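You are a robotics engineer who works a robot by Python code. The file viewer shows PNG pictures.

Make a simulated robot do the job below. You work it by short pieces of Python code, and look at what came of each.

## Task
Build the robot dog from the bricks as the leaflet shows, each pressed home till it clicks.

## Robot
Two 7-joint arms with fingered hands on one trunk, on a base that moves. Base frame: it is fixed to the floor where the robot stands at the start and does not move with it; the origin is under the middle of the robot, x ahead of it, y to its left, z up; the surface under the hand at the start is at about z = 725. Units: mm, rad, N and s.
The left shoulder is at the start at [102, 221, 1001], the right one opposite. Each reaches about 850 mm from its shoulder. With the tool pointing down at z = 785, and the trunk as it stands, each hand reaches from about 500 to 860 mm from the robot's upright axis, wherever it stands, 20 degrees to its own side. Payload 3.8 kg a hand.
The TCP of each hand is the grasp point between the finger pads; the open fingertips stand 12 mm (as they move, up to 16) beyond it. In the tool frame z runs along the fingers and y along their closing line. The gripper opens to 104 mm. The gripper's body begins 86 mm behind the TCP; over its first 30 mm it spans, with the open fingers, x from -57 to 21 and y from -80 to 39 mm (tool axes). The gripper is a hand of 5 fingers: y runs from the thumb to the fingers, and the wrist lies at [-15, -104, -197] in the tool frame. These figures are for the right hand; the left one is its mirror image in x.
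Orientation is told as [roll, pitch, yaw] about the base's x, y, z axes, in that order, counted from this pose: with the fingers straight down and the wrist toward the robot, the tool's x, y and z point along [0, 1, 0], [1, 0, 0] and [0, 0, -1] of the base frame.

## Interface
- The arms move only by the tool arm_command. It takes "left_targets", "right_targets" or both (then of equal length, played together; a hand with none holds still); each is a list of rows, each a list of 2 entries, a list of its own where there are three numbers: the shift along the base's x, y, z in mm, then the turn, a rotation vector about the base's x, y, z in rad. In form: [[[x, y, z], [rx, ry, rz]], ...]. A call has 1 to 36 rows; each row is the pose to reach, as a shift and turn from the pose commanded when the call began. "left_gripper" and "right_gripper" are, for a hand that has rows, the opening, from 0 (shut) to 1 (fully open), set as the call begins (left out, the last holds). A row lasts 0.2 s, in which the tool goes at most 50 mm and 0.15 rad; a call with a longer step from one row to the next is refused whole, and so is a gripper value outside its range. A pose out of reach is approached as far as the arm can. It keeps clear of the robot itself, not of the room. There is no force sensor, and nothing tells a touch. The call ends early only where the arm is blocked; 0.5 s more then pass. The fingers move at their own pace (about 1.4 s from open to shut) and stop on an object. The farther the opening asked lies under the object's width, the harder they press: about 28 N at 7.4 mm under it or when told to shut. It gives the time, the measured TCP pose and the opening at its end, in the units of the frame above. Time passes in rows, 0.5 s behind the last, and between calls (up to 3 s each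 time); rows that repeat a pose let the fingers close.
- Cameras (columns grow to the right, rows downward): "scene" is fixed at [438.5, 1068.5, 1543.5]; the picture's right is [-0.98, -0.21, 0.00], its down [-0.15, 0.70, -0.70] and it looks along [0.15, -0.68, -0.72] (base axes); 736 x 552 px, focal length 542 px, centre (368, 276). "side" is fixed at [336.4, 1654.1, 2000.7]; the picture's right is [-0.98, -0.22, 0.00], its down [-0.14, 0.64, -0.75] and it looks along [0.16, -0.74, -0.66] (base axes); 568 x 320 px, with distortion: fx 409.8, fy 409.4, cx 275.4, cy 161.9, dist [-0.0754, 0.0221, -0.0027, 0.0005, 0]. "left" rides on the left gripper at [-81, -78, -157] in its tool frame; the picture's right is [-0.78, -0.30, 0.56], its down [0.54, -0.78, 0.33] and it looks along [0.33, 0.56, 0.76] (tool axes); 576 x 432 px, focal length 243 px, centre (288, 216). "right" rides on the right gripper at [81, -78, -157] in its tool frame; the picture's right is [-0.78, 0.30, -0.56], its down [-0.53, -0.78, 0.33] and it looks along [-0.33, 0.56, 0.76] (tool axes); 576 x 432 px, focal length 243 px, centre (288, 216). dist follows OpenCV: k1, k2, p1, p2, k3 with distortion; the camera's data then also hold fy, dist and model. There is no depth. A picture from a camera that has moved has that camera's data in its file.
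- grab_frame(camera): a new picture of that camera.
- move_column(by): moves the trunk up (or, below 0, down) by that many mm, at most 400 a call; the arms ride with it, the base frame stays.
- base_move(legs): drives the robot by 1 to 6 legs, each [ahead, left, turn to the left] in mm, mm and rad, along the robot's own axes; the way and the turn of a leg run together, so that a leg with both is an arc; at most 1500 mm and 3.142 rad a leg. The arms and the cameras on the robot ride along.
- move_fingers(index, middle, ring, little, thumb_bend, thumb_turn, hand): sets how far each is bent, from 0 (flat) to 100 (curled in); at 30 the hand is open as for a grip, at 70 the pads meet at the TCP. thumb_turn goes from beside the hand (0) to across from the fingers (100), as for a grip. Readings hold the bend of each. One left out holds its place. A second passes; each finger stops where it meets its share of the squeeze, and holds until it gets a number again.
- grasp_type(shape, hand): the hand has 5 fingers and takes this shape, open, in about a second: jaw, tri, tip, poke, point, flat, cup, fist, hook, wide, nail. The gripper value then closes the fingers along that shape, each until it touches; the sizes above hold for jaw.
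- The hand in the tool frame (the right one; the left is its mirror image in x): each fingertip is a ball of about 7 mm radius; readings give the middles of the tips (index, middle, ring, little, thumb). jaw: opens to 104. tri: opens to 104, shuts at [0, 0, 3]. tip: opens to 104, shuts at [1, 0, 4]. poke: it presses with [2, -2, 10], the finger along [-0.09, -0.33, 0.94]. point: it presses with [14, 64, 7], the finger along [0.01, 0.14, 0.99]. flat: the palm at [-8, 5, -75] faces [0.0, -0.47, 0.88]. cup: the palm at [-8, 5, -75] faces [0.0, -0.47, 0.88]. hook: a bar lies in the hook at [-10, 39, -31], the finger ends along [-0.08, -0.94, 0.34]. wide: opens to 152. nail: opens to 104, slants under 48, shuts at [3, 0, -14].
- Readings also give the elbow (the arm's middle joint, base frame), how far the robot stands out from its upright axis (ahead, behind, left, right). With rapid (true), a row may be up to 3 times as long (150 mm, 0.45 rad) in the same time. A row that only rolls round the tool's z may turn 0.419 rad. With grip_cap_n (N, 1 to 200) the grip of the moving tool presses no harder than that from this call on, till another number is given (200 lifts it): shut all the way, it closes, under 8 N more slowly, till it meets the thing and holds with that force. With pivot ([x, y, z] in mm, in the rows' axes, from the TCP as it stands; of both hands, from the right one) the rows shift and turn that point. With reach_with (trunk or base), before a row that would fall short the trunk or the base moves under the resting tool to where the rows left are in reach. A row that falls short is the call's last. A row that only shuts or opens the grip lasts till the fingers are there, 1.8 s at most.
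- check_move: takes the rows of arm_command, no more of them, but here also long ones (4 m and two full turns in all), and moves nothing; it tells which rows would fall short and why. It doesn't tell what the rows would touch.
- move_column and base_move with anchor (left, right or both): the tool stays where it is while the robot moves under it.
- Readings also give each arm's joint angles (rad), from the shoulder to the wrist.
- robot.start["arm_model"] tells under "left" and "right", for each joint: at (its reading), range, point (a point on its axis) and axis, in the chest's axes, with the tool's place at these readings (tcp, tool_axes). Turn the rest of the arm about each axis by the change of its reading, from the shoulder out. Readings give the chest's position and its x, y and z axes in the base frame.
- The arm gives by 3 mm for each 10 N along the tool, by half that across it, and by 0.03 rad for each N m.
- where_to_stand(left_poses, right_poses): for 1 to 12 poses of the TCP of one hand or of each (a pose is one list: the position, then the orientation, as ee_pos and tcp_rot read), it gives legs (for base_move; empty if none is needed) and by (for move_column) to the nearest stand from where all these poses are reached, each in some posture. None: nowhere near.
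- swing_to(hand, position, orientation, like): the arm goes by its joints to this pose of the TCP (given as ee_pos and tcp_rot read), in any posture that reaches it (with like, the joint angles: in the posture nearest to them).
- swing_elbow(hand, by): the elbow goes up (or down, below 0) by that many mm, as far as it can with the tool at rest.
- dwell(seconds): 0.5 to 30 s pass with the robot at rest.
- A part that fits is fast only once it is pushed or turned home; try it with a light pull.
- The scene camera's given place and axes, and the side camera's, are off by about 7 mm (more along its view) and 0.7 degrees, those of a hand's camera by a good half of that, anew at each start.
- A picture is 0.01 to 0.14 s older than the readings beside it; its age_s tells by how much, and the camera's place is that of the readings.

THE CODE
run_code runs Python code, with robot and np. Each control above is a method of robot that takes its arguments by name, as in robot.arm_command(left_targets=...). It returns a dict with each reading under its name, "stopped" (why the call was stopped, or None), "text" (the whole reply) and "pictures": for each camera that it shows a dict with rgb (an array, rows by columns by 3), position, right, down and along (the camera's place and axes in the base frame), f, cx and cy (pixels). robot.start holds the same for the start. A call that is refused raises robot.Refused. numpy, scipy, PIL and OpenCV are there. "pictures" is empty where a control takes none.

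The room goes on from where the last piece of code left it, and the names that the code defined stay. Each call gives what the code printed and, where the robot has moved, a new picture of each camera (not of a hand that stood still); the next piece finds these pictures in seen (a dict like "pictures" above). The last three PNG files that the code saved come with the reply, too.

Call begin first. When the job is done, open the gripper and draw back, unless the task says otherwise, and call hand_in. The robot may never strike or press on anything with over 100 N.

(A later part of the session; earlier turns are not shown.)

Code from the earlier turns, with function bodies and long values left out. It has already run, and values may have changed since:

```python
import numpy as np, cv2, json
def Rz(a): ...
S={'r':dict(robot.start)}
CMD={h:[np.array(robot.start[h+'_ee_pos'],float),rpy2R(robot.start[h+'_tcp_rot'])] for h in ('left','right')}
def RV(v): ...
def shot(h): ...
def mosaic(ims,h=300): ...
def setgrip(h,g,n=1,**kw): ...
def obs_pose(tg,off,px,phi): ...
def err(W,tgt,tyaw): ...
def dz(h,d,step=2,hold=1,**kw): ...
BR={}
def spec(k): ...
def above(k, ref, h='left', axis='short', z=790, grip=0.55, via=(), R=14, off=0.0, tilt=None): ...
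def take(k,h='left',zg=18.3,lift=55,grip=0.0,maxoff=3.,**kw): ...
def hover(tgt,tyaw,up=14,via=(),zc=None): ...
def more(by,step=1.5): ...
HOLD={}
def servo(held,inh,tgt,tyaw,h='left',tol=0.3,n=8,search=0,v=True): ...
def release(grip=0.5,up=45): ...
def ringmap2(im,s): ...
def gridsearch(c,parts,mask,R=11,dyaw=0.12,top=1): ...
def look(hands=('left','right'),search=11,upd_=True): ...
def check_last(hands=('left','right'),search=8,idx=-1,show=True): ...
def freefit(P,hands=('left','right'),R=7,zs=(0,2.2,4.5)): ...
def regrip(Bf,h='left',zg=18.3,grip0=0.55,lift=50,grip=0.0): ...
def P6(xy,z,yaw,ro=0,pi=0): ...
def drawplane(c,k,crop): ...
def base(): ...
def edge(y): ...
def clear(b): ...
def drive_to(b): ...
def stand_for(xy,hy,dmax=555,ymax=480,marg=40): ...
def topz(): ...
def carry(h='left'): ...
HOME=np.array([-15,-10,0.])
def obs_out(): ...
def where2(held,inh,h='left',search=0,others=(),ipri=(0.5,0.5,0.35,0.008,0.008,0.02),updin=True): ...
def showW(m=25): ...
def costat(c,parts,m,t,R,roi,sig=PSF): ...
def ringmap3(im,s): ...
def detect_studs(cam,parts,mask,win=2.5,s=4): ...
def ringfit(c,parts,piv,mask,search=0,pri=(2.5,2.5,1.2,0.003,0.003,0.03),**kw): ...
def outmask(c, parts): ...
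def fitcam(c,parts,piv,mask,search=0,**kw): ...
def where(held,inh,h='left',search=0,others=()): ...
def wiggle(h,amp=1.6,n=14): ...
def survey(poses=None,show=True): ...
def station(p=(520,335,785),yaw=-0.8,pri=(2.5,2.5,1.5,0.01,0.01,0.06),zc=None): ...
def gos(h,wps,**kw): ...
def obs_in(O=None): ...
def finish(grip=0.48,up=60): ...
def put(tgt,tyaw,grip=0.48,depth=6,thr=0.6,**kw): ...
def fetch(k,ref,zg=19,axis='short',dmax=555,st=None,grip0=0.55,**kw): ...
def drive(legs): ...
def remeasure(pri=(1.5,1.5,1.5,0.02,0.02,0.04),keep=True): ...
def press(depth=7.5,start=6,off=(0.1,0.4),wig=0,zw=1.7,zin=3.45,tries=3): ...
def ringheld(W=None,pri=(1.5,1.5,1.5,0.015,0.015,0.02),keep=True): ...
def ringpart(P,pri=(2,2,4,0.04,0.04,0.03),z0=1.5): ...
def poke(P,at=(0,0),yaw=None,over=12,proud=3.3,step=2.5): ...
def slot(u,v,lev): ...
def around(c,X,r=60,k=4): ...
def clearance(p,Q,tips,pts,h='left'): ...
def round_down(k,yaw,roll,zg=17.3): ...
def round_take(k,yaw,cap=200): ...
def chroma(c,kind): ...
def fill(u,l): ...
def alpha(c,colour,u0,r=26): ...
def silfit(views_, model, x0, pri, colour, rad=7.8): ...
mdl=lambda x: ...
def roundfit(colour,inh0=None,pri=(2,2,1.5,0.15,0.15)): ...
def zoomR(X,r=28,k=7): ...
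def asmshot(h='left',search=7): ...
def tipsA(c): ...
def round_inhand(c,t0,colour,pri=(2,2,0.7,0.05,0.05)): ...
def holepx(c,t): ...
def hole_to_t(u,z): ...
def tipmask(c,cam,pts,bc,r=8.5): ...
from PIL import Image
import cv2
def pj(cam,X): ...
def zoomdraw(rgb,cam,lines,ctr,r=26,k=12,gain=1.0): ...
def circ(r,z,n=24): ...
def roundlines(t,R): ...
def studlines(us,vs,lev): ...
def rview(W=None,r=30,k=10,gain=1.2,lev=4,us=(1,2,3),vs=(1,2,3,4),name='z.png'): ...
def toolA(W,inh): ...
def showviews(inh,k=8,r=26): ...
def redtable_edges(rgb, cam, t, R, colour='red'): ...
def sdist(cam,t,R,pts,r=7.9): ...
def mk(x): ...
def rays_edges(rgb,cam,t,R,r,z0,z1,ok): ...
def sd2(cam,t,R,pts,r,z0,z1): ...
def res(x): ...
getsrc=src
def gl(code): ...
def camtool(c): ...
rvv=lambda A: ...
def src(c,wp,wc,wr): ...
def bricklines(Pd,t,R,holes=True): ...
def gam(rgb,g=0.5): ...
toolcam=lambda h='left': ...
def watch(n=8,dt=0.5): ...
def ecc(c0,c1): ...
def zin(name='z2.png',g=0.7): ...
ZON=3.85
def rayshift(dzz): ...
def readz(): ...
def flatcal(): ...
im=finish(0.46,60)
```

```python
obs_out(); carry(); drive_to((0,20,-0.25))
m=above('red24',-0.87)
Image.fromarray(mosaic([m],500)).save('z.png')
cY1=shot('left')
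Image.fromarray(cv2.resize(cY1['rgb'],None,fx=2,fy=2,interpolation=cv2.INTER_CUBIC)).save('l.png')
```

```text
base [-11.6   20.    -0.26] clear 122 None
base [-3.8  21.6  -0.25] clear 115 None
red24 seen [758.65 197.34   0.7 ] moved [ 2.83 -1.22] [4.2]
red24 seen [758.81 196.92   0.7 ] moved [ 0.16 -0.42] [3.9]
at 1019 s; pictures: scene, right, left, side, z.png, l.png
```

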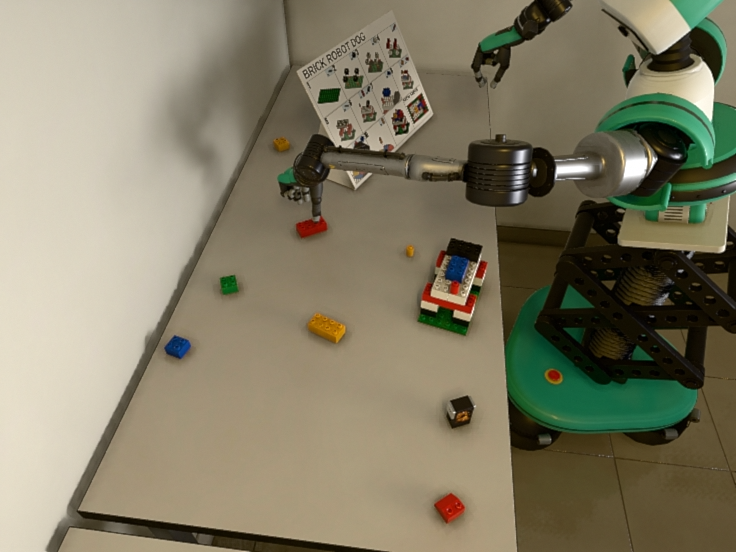

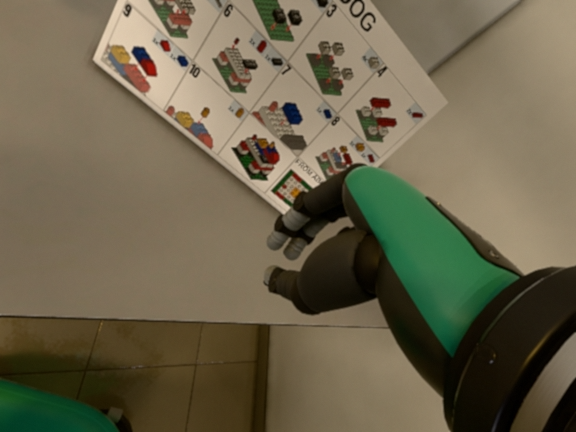

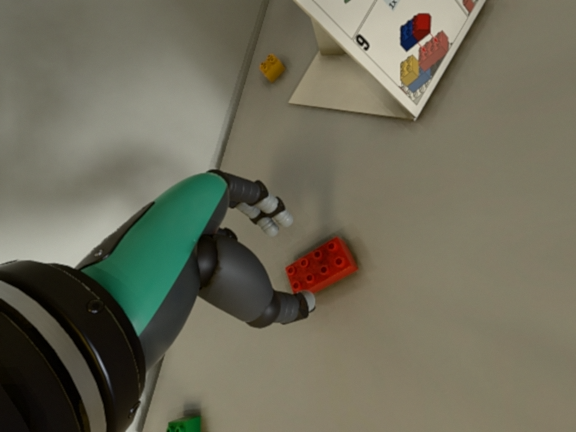

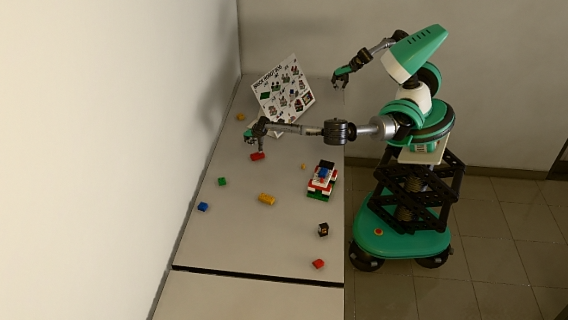

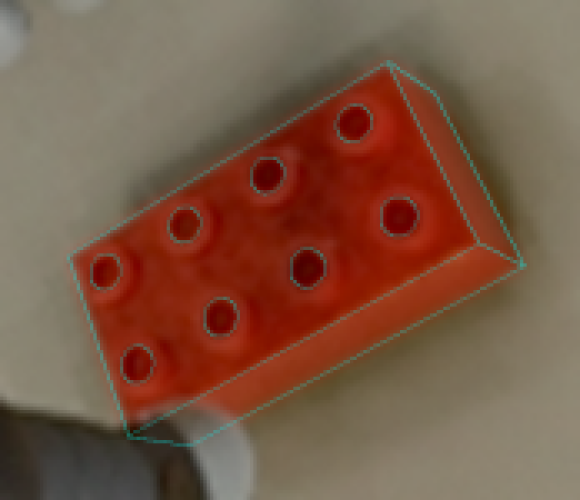

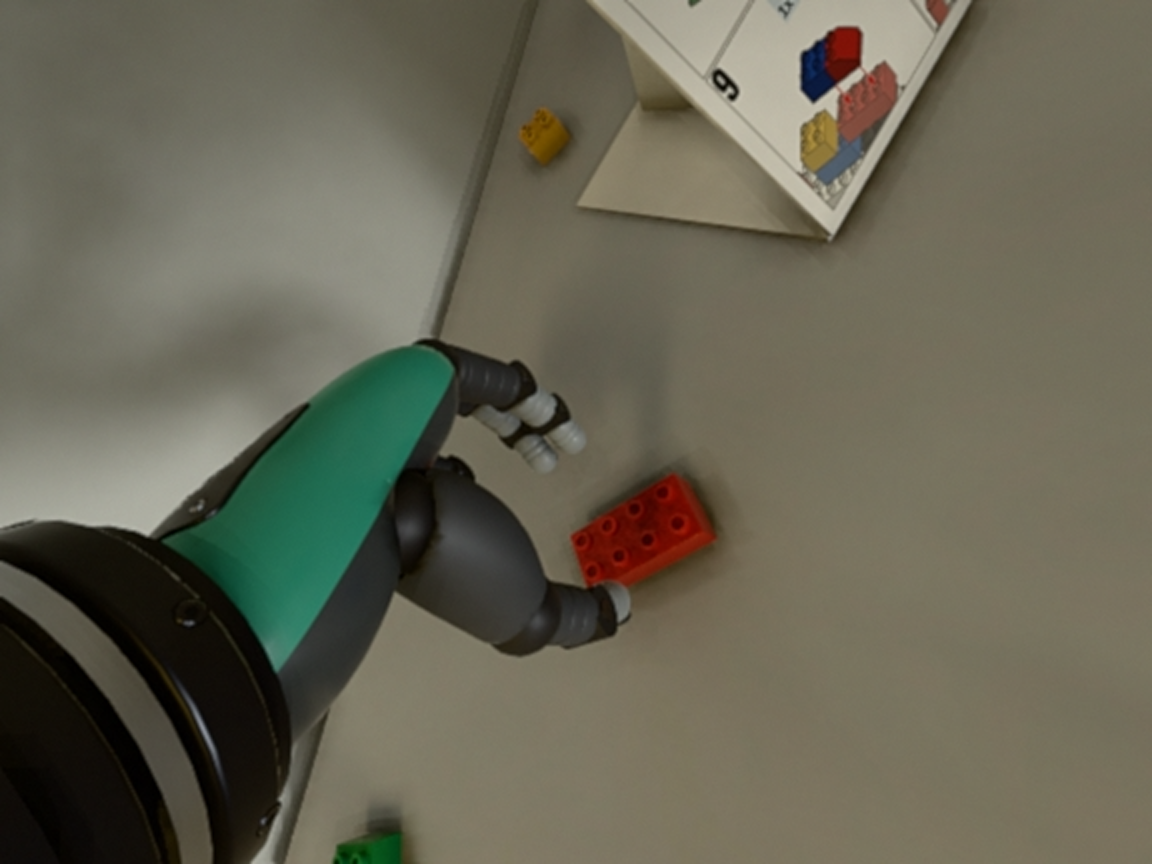

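```python
im=take('red24',zg=19,grip_cap_n=14)
Image.fromarray(im).save('z.png')
p0,Q0_=CMD['left']; gos('left',[([740,230,880],Q0_)])
carry(); drive_to(HOME)
OBS=obs_pose((425,320,835),(-45,-245,125),(105,140),-0.15); print(OBS[0])
obs_in()
im=station(p=(570,300,860),yaw=-0.6)
Image.fromarray(im).save('z2.png')
print(HOLD['inh'],HOLD['held']['FL'])
```

```text
before closing [ 0.1 -1.4 17.8] yaw -0.004 [3.4]
closed 25.4 [-8.4, 18.0, 4.2] [8.7, 18.9, 4.3] [0.1, -22.2, 2.8]
in hand [ 0.26 -1.43 16.86] rot mrad [ -4.  -7. -15.] sd [0.15 0.2  0.42] [6. 6. 4.] e [2.5]
base [-15.7  -8.9   0. ] clear 152 None
[513.85 154.32 854.67]
inh [ 0.26 -1.43 16.86] -> [ 0.4  -1.59 16.05] rot [-13.  -7.   4.] e [2.6, 11.0, 0.3, 5.3] [[0.0, 0.0, -0.5], [0.0, 1.8, -2.4]]
(array([ 0.4 , -1.59, 16.05]), array([[ 1.  ,  0.  ,  0.01],
       [ 0.  , -1.  , -0.01],
       [ 0.01,  0.01, -1.  ]])) [[ 1.  0. -0.]
 [ 0. -1.  0.]
 [-0. -0. -1.]]
at 1036 s; pictures: scene, right, left, side, z.png, z2.png
```

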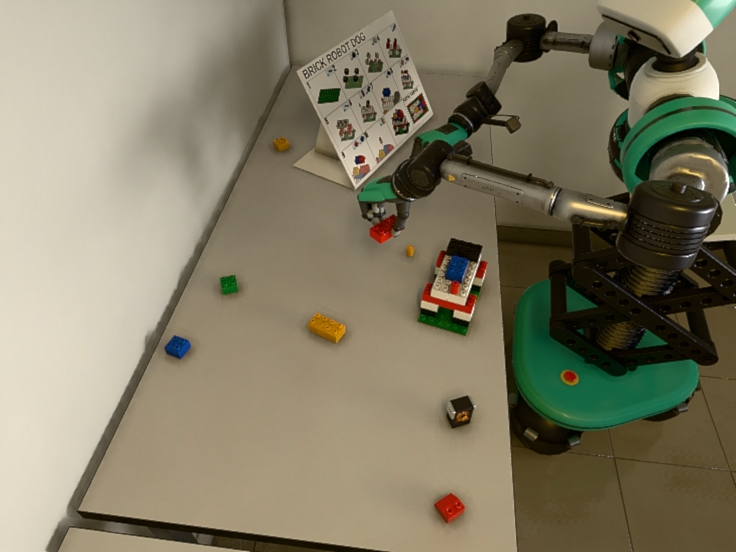

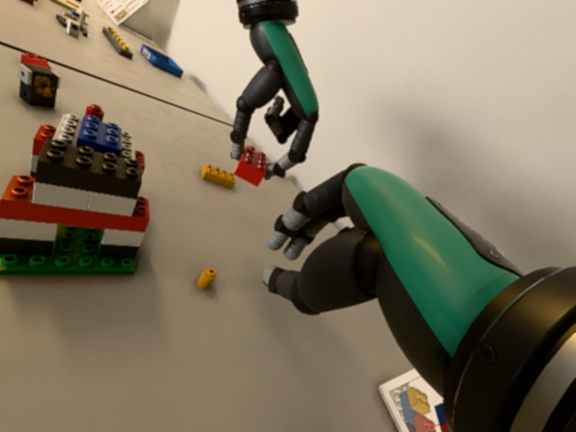

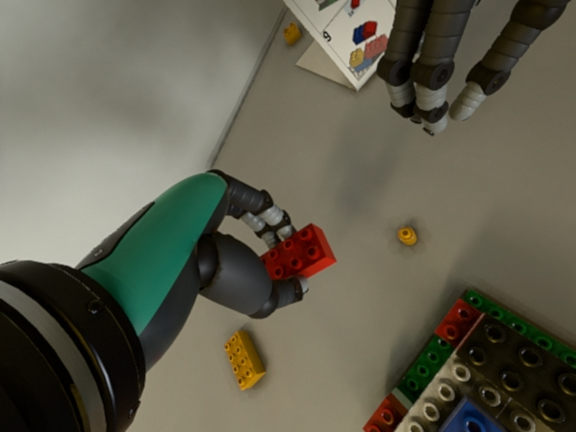

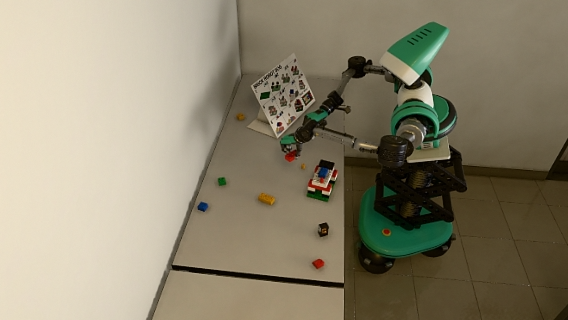

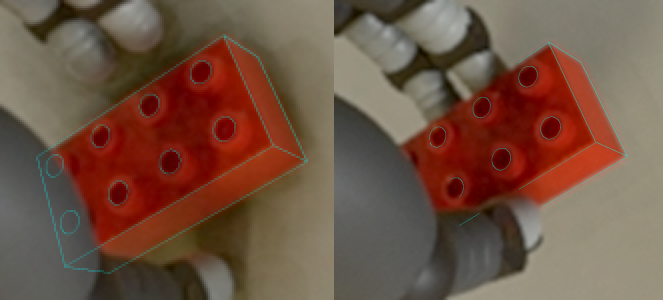

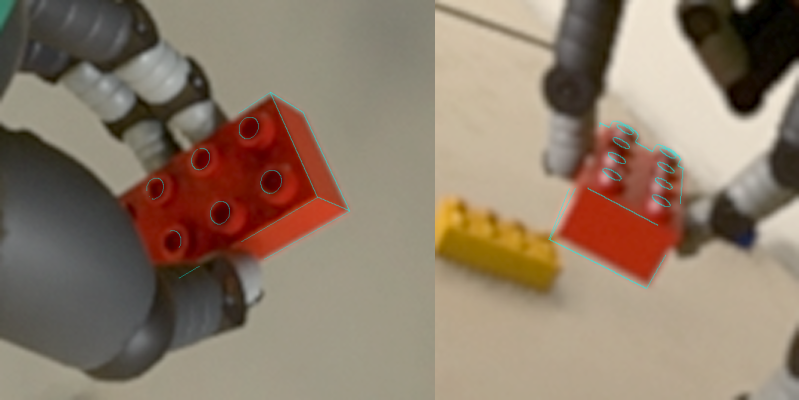

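```python
def touch(off=(2.2,0.4),start=7.5,gap=1.3):
    held,tg_,ty_=HOLD['held'],HOLD['tgt'],HOLD['tyaw']
    W=servo(held,HOLD['inh'],tg_+[*off,start],ty_,tol=0.5,n=5); z=err(W,tg_,ty_)[0][2]; log=[]
    for i in range(8):
        dz('left',-1.2); z-=1.2; d,rv=readz(); log.append('%.1f:%.1f'%(z,d[2]))
        if d[2]-z>gap: break
    print('touch',' '.join(log),d); HOLD['z']=z; return d
def regrip_up(up,cap=14,g=0.44):
    d,rv=readz(); dz('left',d[2]-HOLD['z']-0.2); setgrip('left',g,3); dz('left',up)
    r=setgrip('left',0.0,4,grip_cap_n=cap); print(r['left_width'],r['left_fingertips'])
    HOLD['inh']=(HOLD['inh'][0]+[0,0,up],HOLD['inh'][1])
    z=readz()[0][2]
    for i in range(4):
        dz('left',-1.0); z-=1.0; d,rv=readz()
        if d[2]-z>1.1: break
    HOLD['z']=z
    for i in range(2): ringheld(pri=(1.5,1.5,0.02,0.002,0.002,0.04))
tgt=slot(7.5,2.5,5); tyaw=np.pi; HOLD['low']=False
hover(tgt,tyaw,up=12)
zin()
```

```text
(array([-1.14,  0.8 , 12.03]), array([-0.  , -0.  , -0.01]))
at 1038 s; pictures: scene, left, side, z2.png
```

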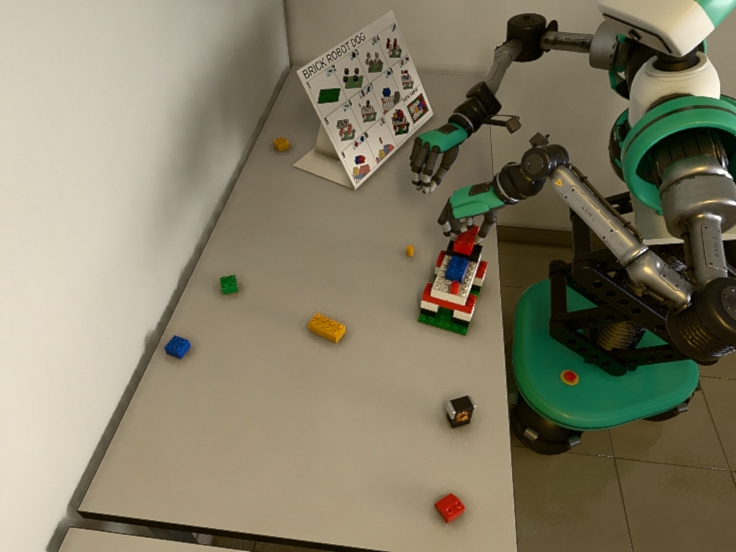

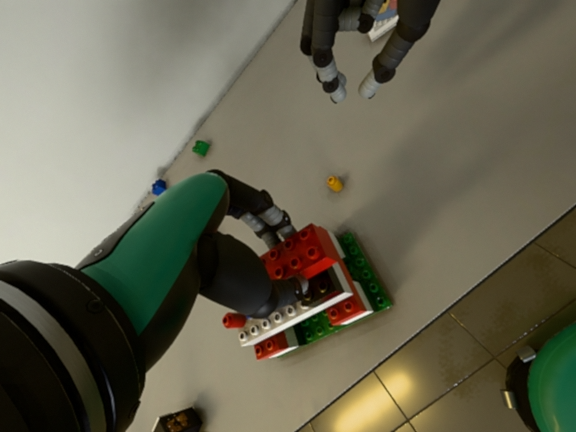

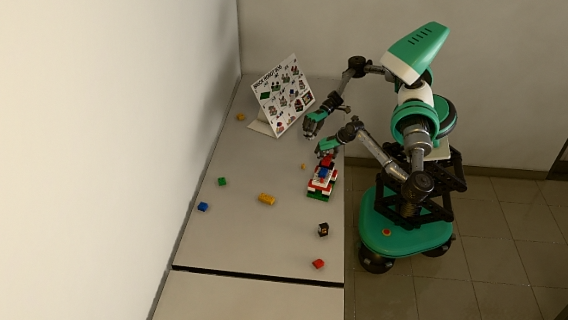

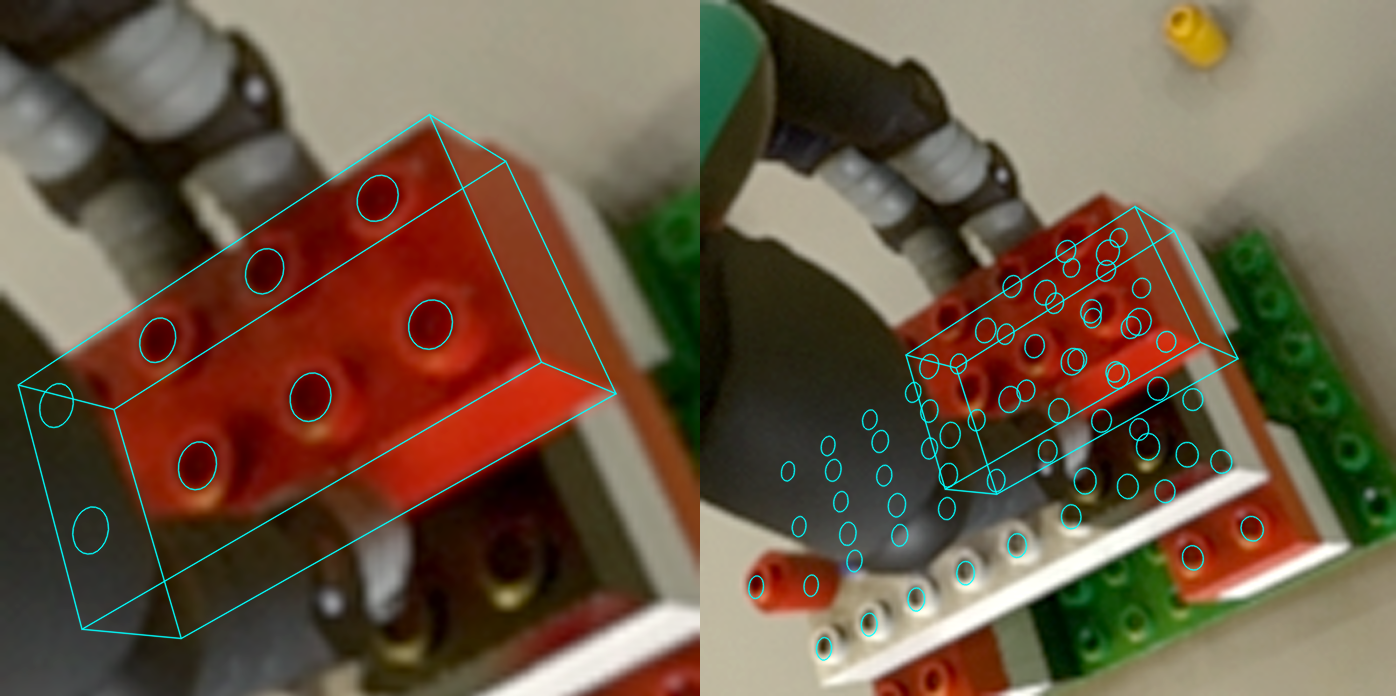

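```python
touch(off=(-2.2,0.4))
regrip_up(2.5)
flatcal()
zin()
```

```text
servo (1.0 0.4 4.5|-1 -2 -6) (0.6 -0.1 0.7|-2 -2 1) (0.3 0.1 -0.2|-2 -2 2)
touch 6.1:6.3 4.9:4.9 3.7:4.6 2.5:3.1 1.3:2.2 0.1:1.9 [-0.56  1.04  1.93]
24.3 [[-9.2, 18.3, 4.3], [9.3, 18.2, 3.8], [24.6, -6.7, -61.5], [35.2, -8.0, -68.5], [0.6, -23.2, 2.8]]
 rings n 4 dx [0.14 0.85 0.  ] [  0.  -0. -17.] rms 0.06 inh [ 0.55 -2.44 18.56]
 rings n 4 dx [0.14 0.85 0.  ] [  0.  -0. -17.] rms 0.06 inh [ 0.7  -3.28 18.57]
 rings n 4 dx [-0.13 -0.84  0.  ] [ 0.  0. 17.] rms 0.07 inh [-0.57 -3.5  16.46]
flatcal [ 0.77 -0.18  3.82] [ -0.   0. -11.] [-0.57 -3.5  16.46]
(array([ 0.8 , -0.2 ,  3.93]), array([ 0.  ,  0.  , -0.01]))
at 1050 s; pictures: scene, left, side, z2.png
```

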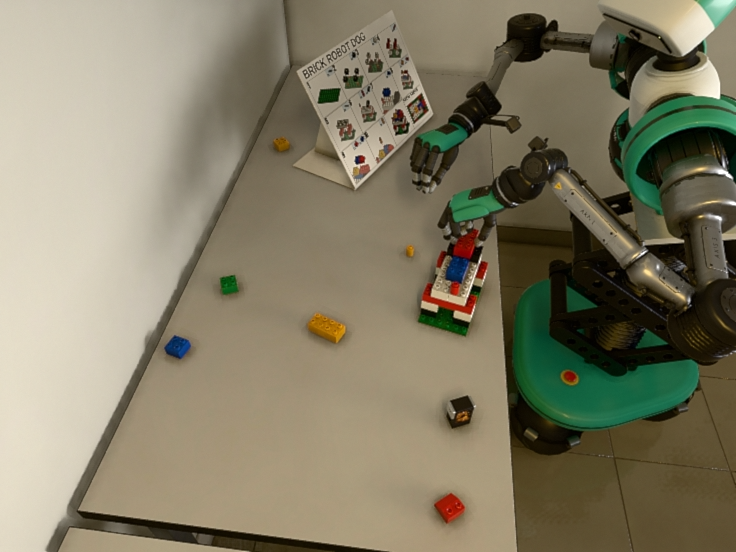

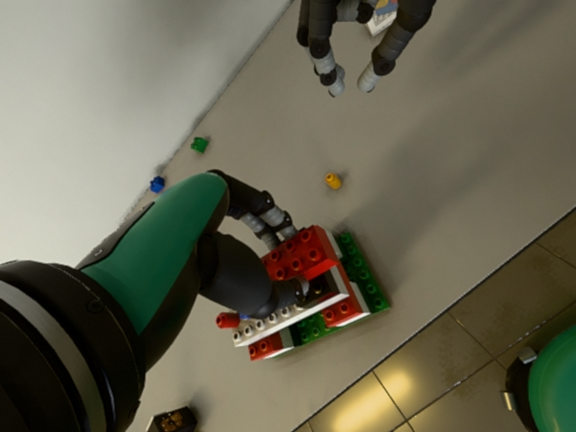

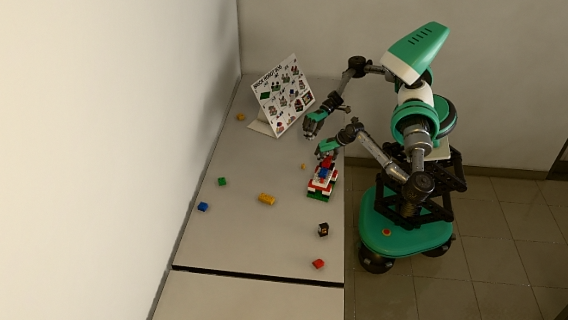

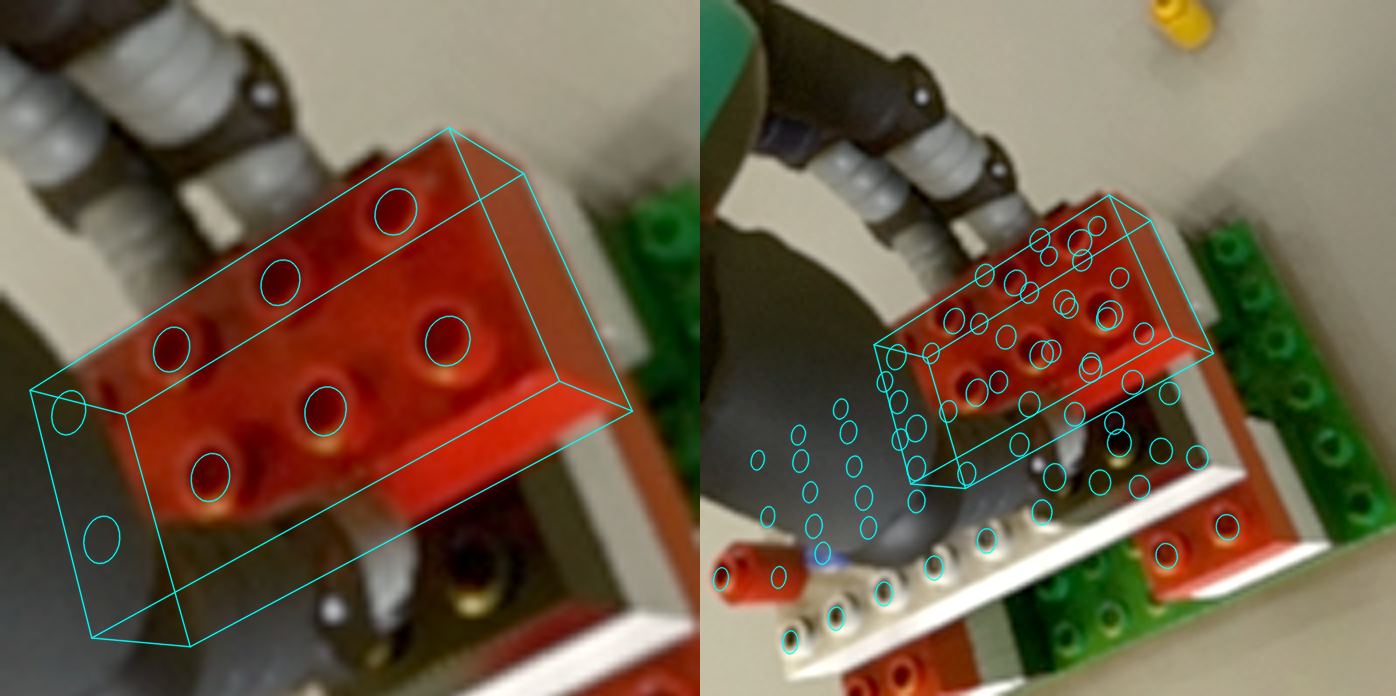

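```python
rayshift(-1.05); d,rv=readz(); print(d); HOLD['z']=d[2]-1.2
r=setgrip('left',0.0,2,grip_cap_n=24)
d=more(9)
zin()
```

```text
[0.19 0.33 2.77]
cmd:actual 0.1:1.9 -1.4:1.5 -2.9:0.6 -4.4:-1.3 -5.9:-1.5 -7.4:-1.6 | last [-0.2   0.89 -1.64] [ 8.  2. -4.]
(array([-0.17,  0.9 , -1.65]), array([ 0.01,  0.  , -0.  ]))
at 1054 s; pictures: scene, left, side, z2.png
```

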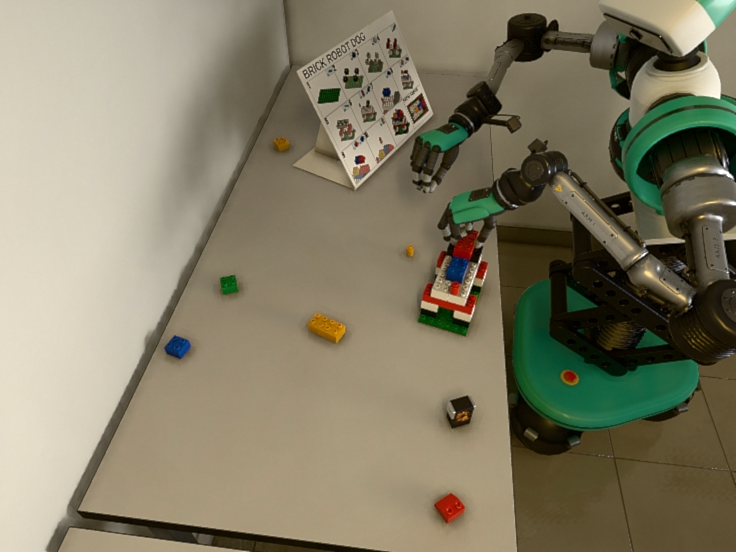

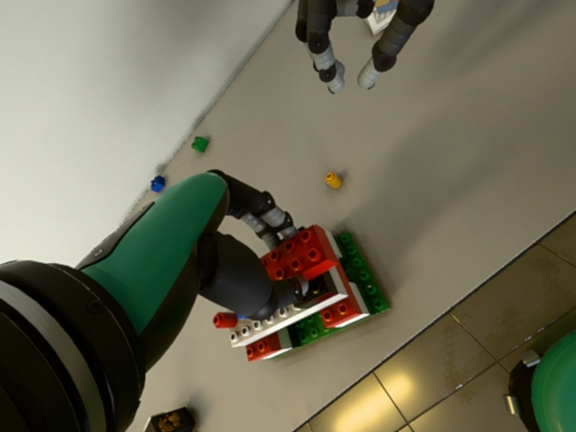

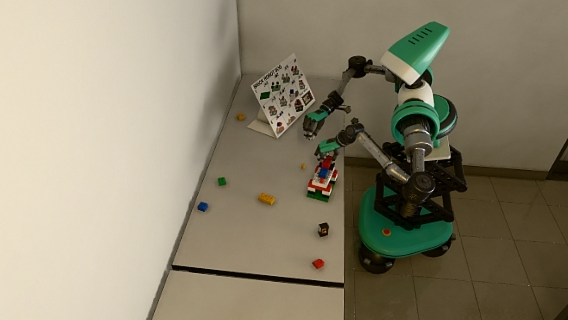

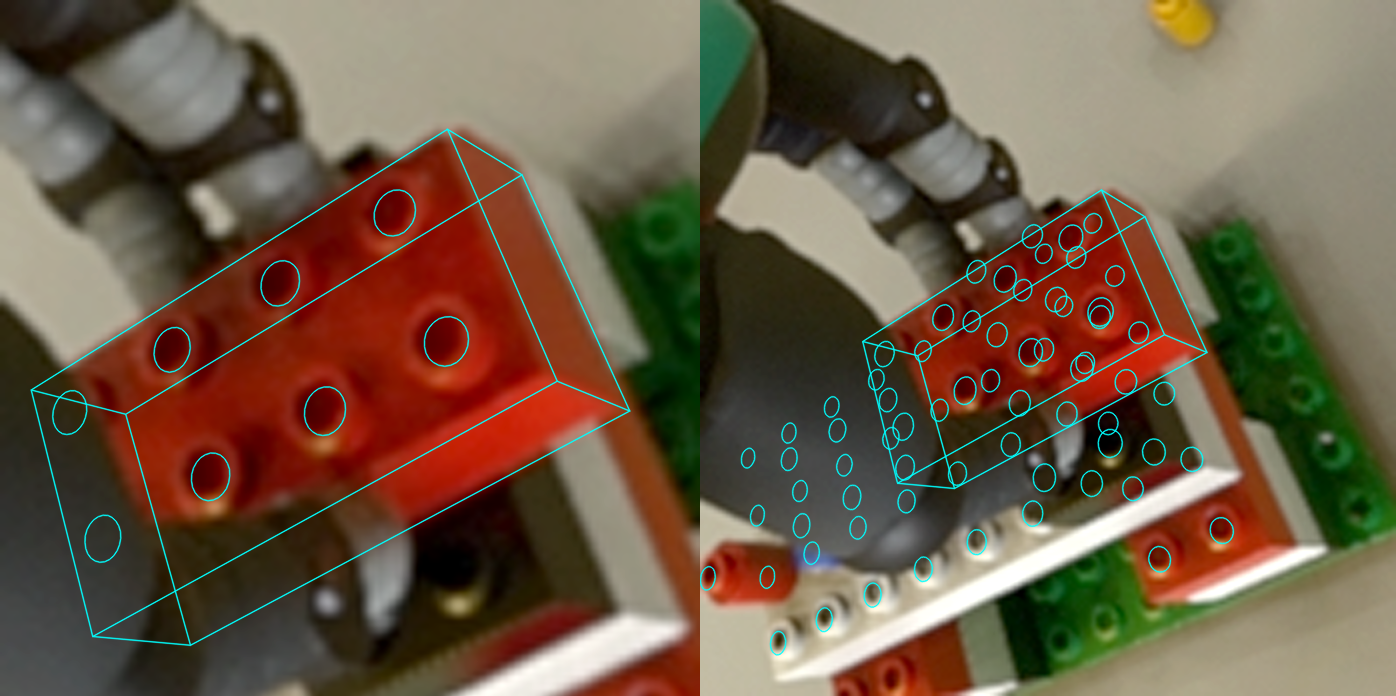

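```python
im=finish(0.46,60)
Image.fromarray(im).save('z.png')
def onz(cam,u,z):
    d_=cam['along']+cam['right']*(u[0]-cam['cx'])/cam['f']+cam['down']*(u[1]-cam['cy'])/cam['f']
    return cam['position']+d_*(z-cam['position'][2])/d_[2]
cm=cY1['cam']
for nm,u,z in [('foot corner',(289.2,102.7),726),('foot front',(415,119.5),726),('strut base back',(320.5,53.5),727),('strut base',(344,53),727),('yellow',(272,67),736),('edge1',(214,168),724),('edge2',(262,15),724),('edge3',(244,90),724)]:
    print(nm,onz(cm,u,z))
print(cm['position'])
Image.fromarray(cv2.resize(gam(cY1['rgb'][0:140,200:440],0.8),None,fx=5,fy=5,interpolation=cv2.INTER_CUBIC)).save('l.png')
sc_=robot.grab_frame(camera='scene')['pictures']['scene']
Image.fromarray(cv2.resize(gam(sc_['rgb'][0:220,230:450],0.8),None,fx=5,fy=5,interpolation=cv2.INTER_CUBIC)).save('s.png')
```

```text
placed: off [ 0.04  0.16 -0.1 ] rot [-5.  1. -3.] sd [0.07 0.05 0.04] e [0.2, 5.9] ASM [422.44 336.13] -1.723 [[0.0, 0.0, 0.6], [1.2, 2.1, -1.0]]
foot corner [876.78 -28.86 726.  ]
foot front [698.19  32.38 726.  ]
strut base back [ 843.72 -106.91  727.  ]
strut base [802.81 -91.55 727.  ]
yellow [ 930.77 -103.79  736.  ]
edge1 [1008.64   74.09  724.  ]
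edge2 [1037.35 -289.41  724.  ]
edge3 [1004.16  -88.15  724.  ]
[643.43 208.59 951.3 ]
at 1059 s; pictures: scene, left, side, z.png, l.png, s.png
```

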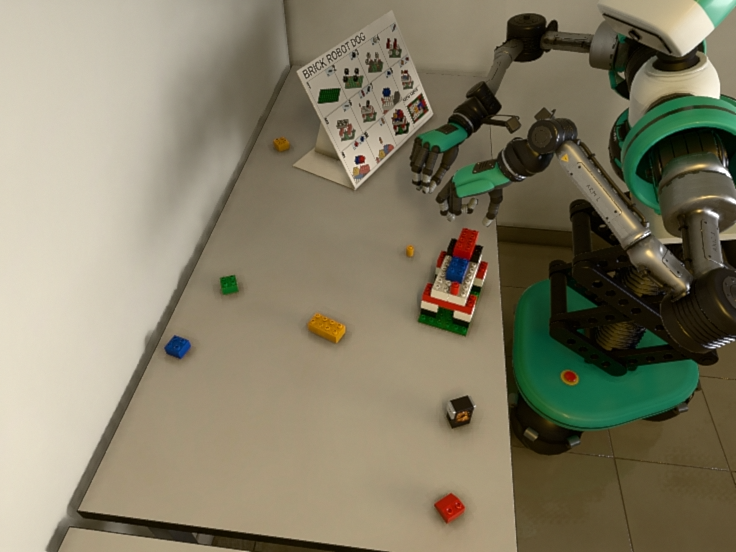

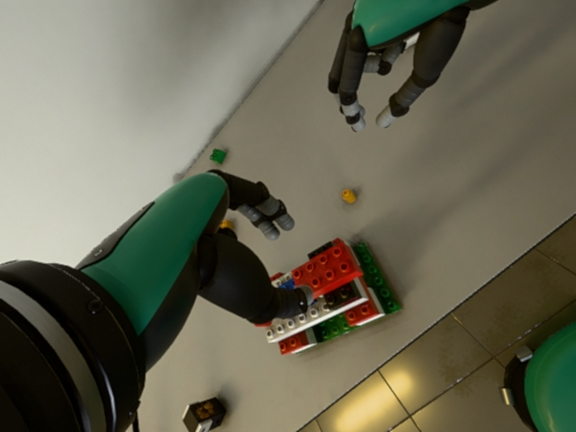

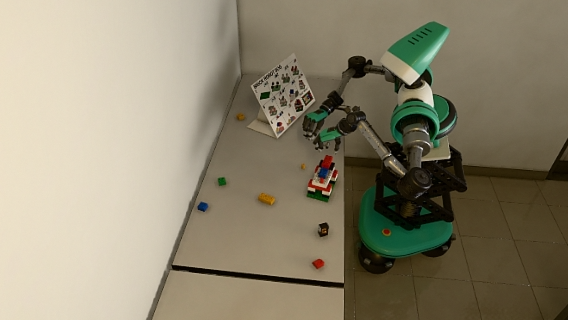

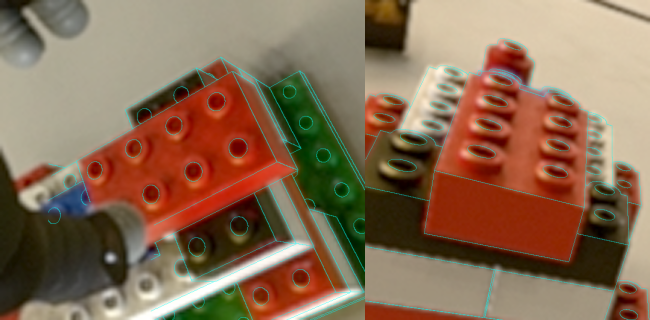

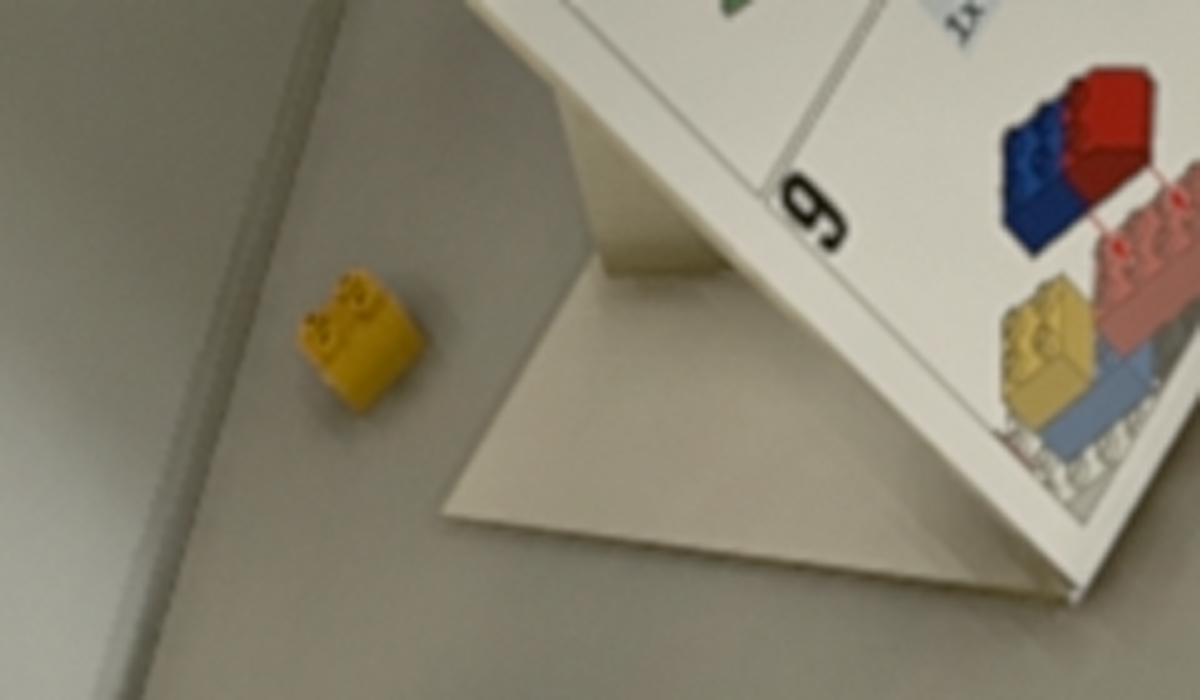

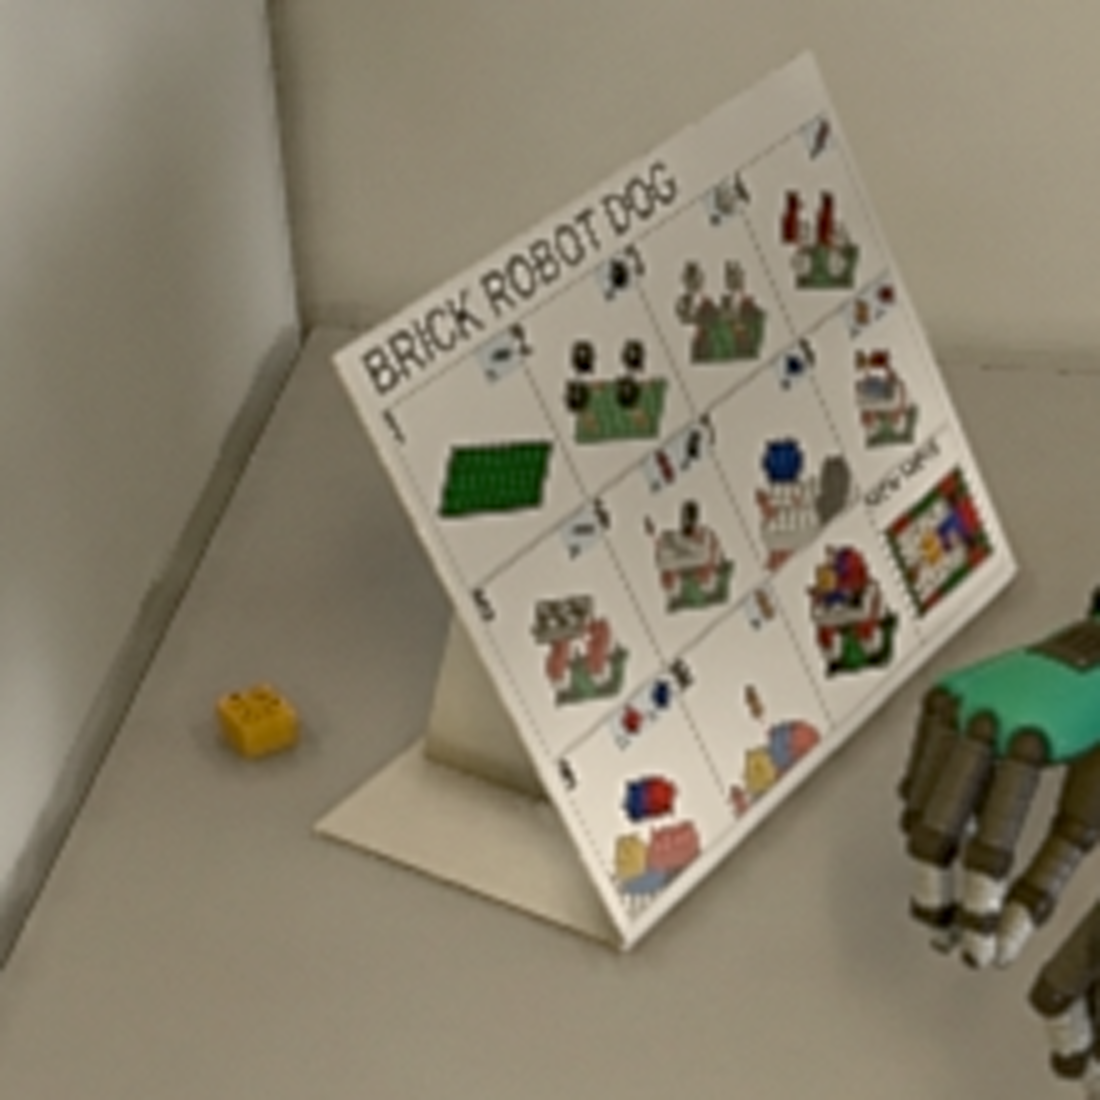

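```python
print(getsrc('clear')[1]); print(getsrc('drive')[1])
am=robot.start['arm_model']['left']
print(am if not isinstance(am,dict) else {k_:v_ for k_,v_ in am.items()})
for th in (-0.75,-1.0,-1.15,-1.3,-1.57):
    for y in (0,100,200):
        xm=clear(np.array([0,y,th]))
        print(th,y,round(xm),np.array([xm-20,y])+Rz(th)[:2,:2]@np.array([102,221.]))
```

```text
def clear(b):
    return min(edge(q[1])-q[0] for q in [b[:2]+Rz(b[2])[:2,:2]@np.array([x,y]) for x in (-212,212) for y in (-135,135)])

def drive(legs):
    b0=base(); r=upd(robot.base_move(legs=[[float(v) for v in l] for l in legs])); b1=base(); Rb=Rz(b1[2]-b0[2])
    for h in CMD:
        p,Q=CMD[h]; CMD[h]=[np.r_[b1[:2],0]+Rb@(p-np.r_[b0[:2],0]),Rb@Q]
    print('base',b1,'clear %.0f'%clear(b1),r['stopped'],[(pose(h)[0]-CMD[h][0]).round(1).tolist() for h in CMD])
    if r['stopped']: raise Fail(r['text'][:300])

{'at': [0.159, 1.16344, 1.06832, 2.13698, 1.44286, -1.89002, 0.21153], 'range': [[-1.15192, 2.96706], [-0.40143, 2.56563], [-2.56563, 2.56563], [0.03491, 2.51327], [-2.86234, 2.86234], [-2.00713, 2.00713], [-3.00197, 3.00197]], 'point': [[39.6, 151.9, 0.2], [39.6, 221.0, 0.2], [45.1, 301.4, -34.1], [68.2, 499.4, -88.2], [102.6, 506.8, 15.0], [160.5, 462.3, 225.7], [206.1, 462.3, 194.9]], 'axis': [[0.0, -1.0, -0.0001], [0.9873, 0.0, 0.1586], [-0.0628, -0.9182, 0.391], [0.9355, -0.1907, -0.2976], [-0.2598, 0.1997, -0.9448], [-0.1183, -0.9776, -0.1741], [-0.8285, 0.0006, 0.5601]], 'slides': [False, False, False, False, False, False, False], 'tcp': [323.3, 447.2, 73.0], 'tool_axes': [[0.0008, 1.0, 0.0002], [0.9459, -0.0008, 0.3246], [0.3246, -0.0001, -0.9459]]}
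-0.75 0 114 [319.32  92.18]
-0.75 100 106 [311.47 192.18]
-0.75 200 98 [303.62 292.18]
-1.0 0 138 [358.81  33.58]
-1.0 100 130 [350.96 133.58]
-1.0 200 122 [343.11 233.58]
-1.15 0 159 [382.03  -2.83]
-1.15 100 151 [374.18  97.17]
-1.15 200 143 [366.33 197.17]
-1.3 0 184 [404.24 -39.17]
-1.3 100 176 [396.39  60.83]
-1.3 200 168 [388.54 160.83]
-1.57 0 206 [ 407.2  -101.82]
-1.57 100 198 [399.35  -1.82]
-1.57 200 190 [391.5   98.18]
at 1059 s; pictures: none, as the robot has not moved
```

```python
obs_out(); carry()
print(S['r']['left_elbow'],S['r']['left_joint angles'],S['r']['right_elbow'])
ims=[]
for kw in (dict(index=45,middle=45,thumb_bend=100,thumb_turn=100),dict(thumb_bend=20,thumb_turn=0),dict(thumb_bend=70,thumb_turn=0)):
    r=robot.move_fingers(hand='left',**kw); r=robot.dwell(seconds=0.7); S['r']=r
    print(kw,r['left_bend'],r['left_fingertips'])
    ims.append(shot('left')['rgb'][120:380,130:400])
Image.fromarray(cv2.resize(np.hstack(ims),None,fx=1.7,fy=1.7)).save('z.png')
```

```text
[76.2, 498.2, 965.0] [-0.098, 1.306, 0.834, 2.023, 1.592, -1.414, -0.103] [252.3, -458.9, 1084.9]
{'index': 45, 'middle': 45, 'thumb_bend': 100, 'thumb_turn': 100} [43.0, 45.0, 95.0, 96.0, 94.0, 100.0] [[-6.2, 41.8, 4.1], [10.7, 39.2, 3.6], [24.9, -6.6, -55.0], [36.5, -7.9, -61.7], [-11.3, 34.2, -29.8]]
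{'thumb_bend': 20, 'thumb_turn': 0} [45.0, 45.0, 95.0, 96.0, 27.0, 59.0] [[-6.9, 40.3, 4.5], [10.7, 39.2, 3.6], [24.9, -6.6, -55.0], [36.5, -7.9, -61.7], [-58.6, -67.0, -16.1]]
{'thumb_bend': 70, 'thumb_turn': 0} [45.0, 45.0, 95.0, 96.0, 72.0, 11.0] [[-6.9, 40.3, 4.5], [10.7, 39.2, 3.6], [24.9, -6.6, -55.0], [36.5, -7.9, -61.7], [-88.0, 11.1, -50.8]]
at 1069 s; pictures: scene, right, left, side, z.png
```

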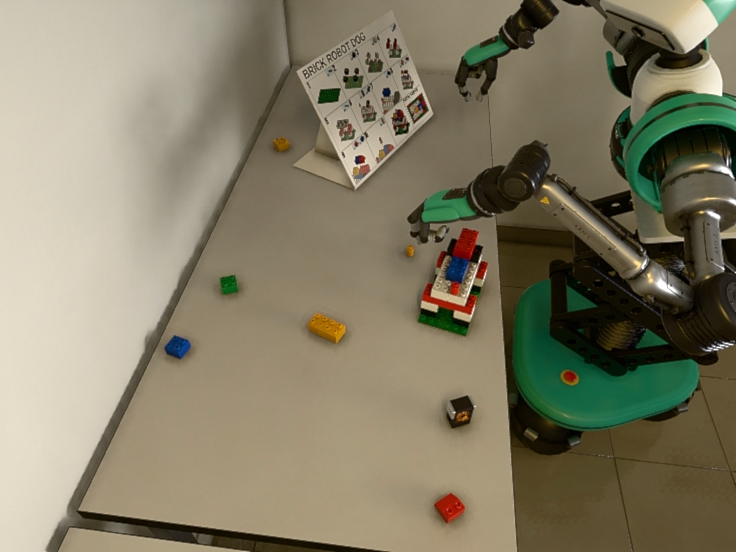

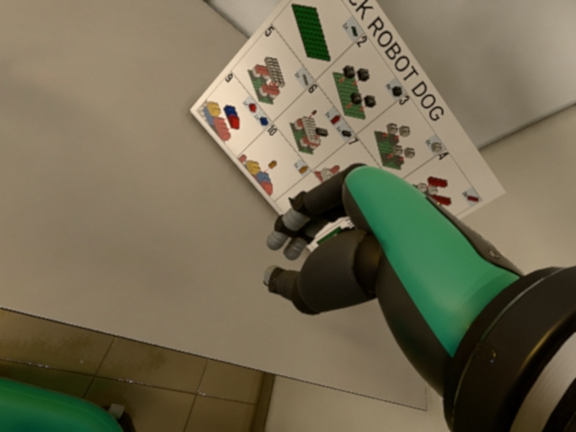

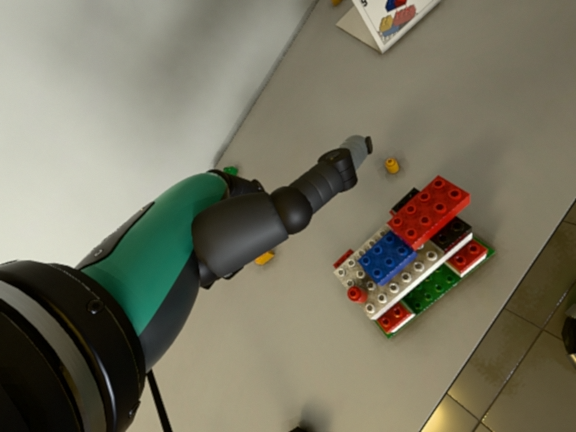

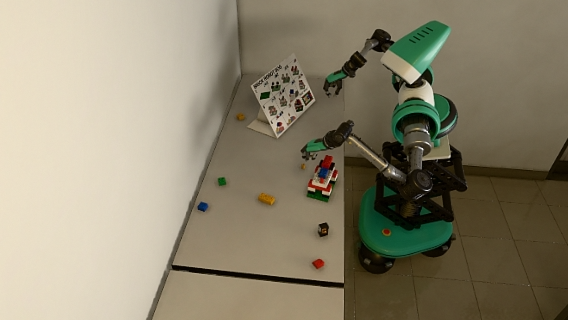

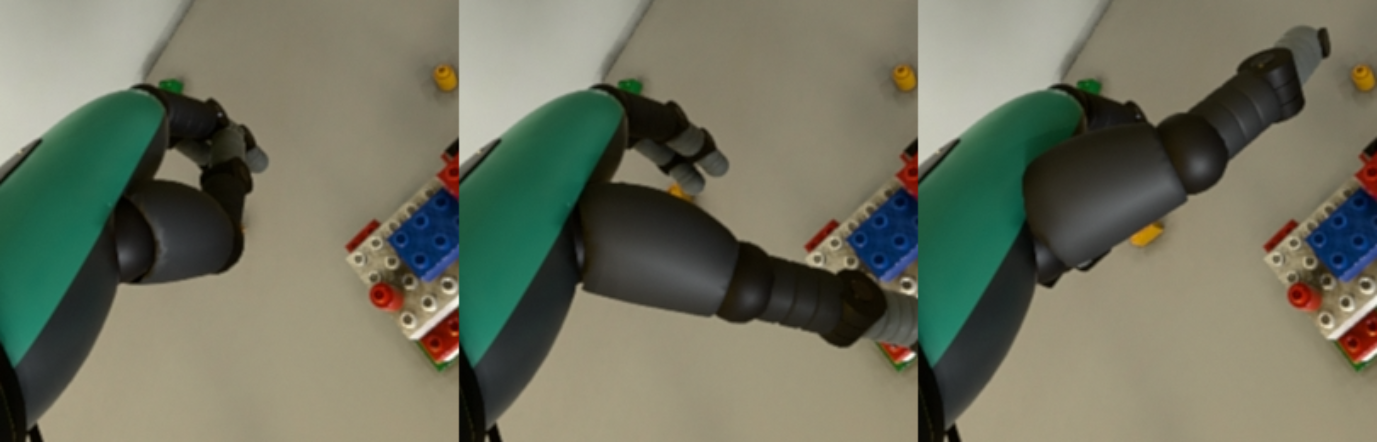

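```python
ims=[]
for kw in (dict(thumb_bend=0,thumb_turn=100),dict(index=60,middle=60,thumb_bend=0,thumb_turn=100),dict(thumb_bend=0,thumb_turn=75)):
    r=robot.move_fingers(hand='left',**kw); r=robot.dwell(seconds=1.0); S['r']=r
    print(kw,r['left_bend'],r['left_fingertips'])
    ims.append(shot('left')['rgb'][120:432,130:400])
Image.fromarray(cv2.resize(np.hstack(ims),None,fx=1.7,fy=1.7)).save('z.png')
```

```text
{'thumb_bend': 0, 'thumb_turn': 100} [45.0, 45.0, 95.0, 96.0, 0.0, 89.0] [[-6.9, 40.3, 4.5], [10.7, 39.2, 3.6], [24.9, -6.6, -55.0], [36.5, -7.9, -61.7], [-17.1, -79.8, -9.3]]
{'index': 60, 'middle': 60, 'thumb_bend': 0, 'thumb_turn': 100} [60.0, 60.0, 95.0, 96.0, 0.0, 98.0] [[-5.9, 20.2, 4.9], [11.9, 19.3, 4.4], [24.9, -6.6, -55.0], [36.5, -7.9, -61.7], [-3.3, -78.1, -8.1]]
{'thumb_bend': 0, 'thumb_turn': 75} [60.0, 60.0, 95.0, 96.0, 0.0, 75.0] [[-5.9, 20.2, 4.9], [11.9, 19.3, 4.4], [24.9, -6.6, -55.0], [36.5, -7.9, -61.7], [-38.8, -78.3, -14.2]]
at 1075 s; pictures: scene, left, side, z.png
```

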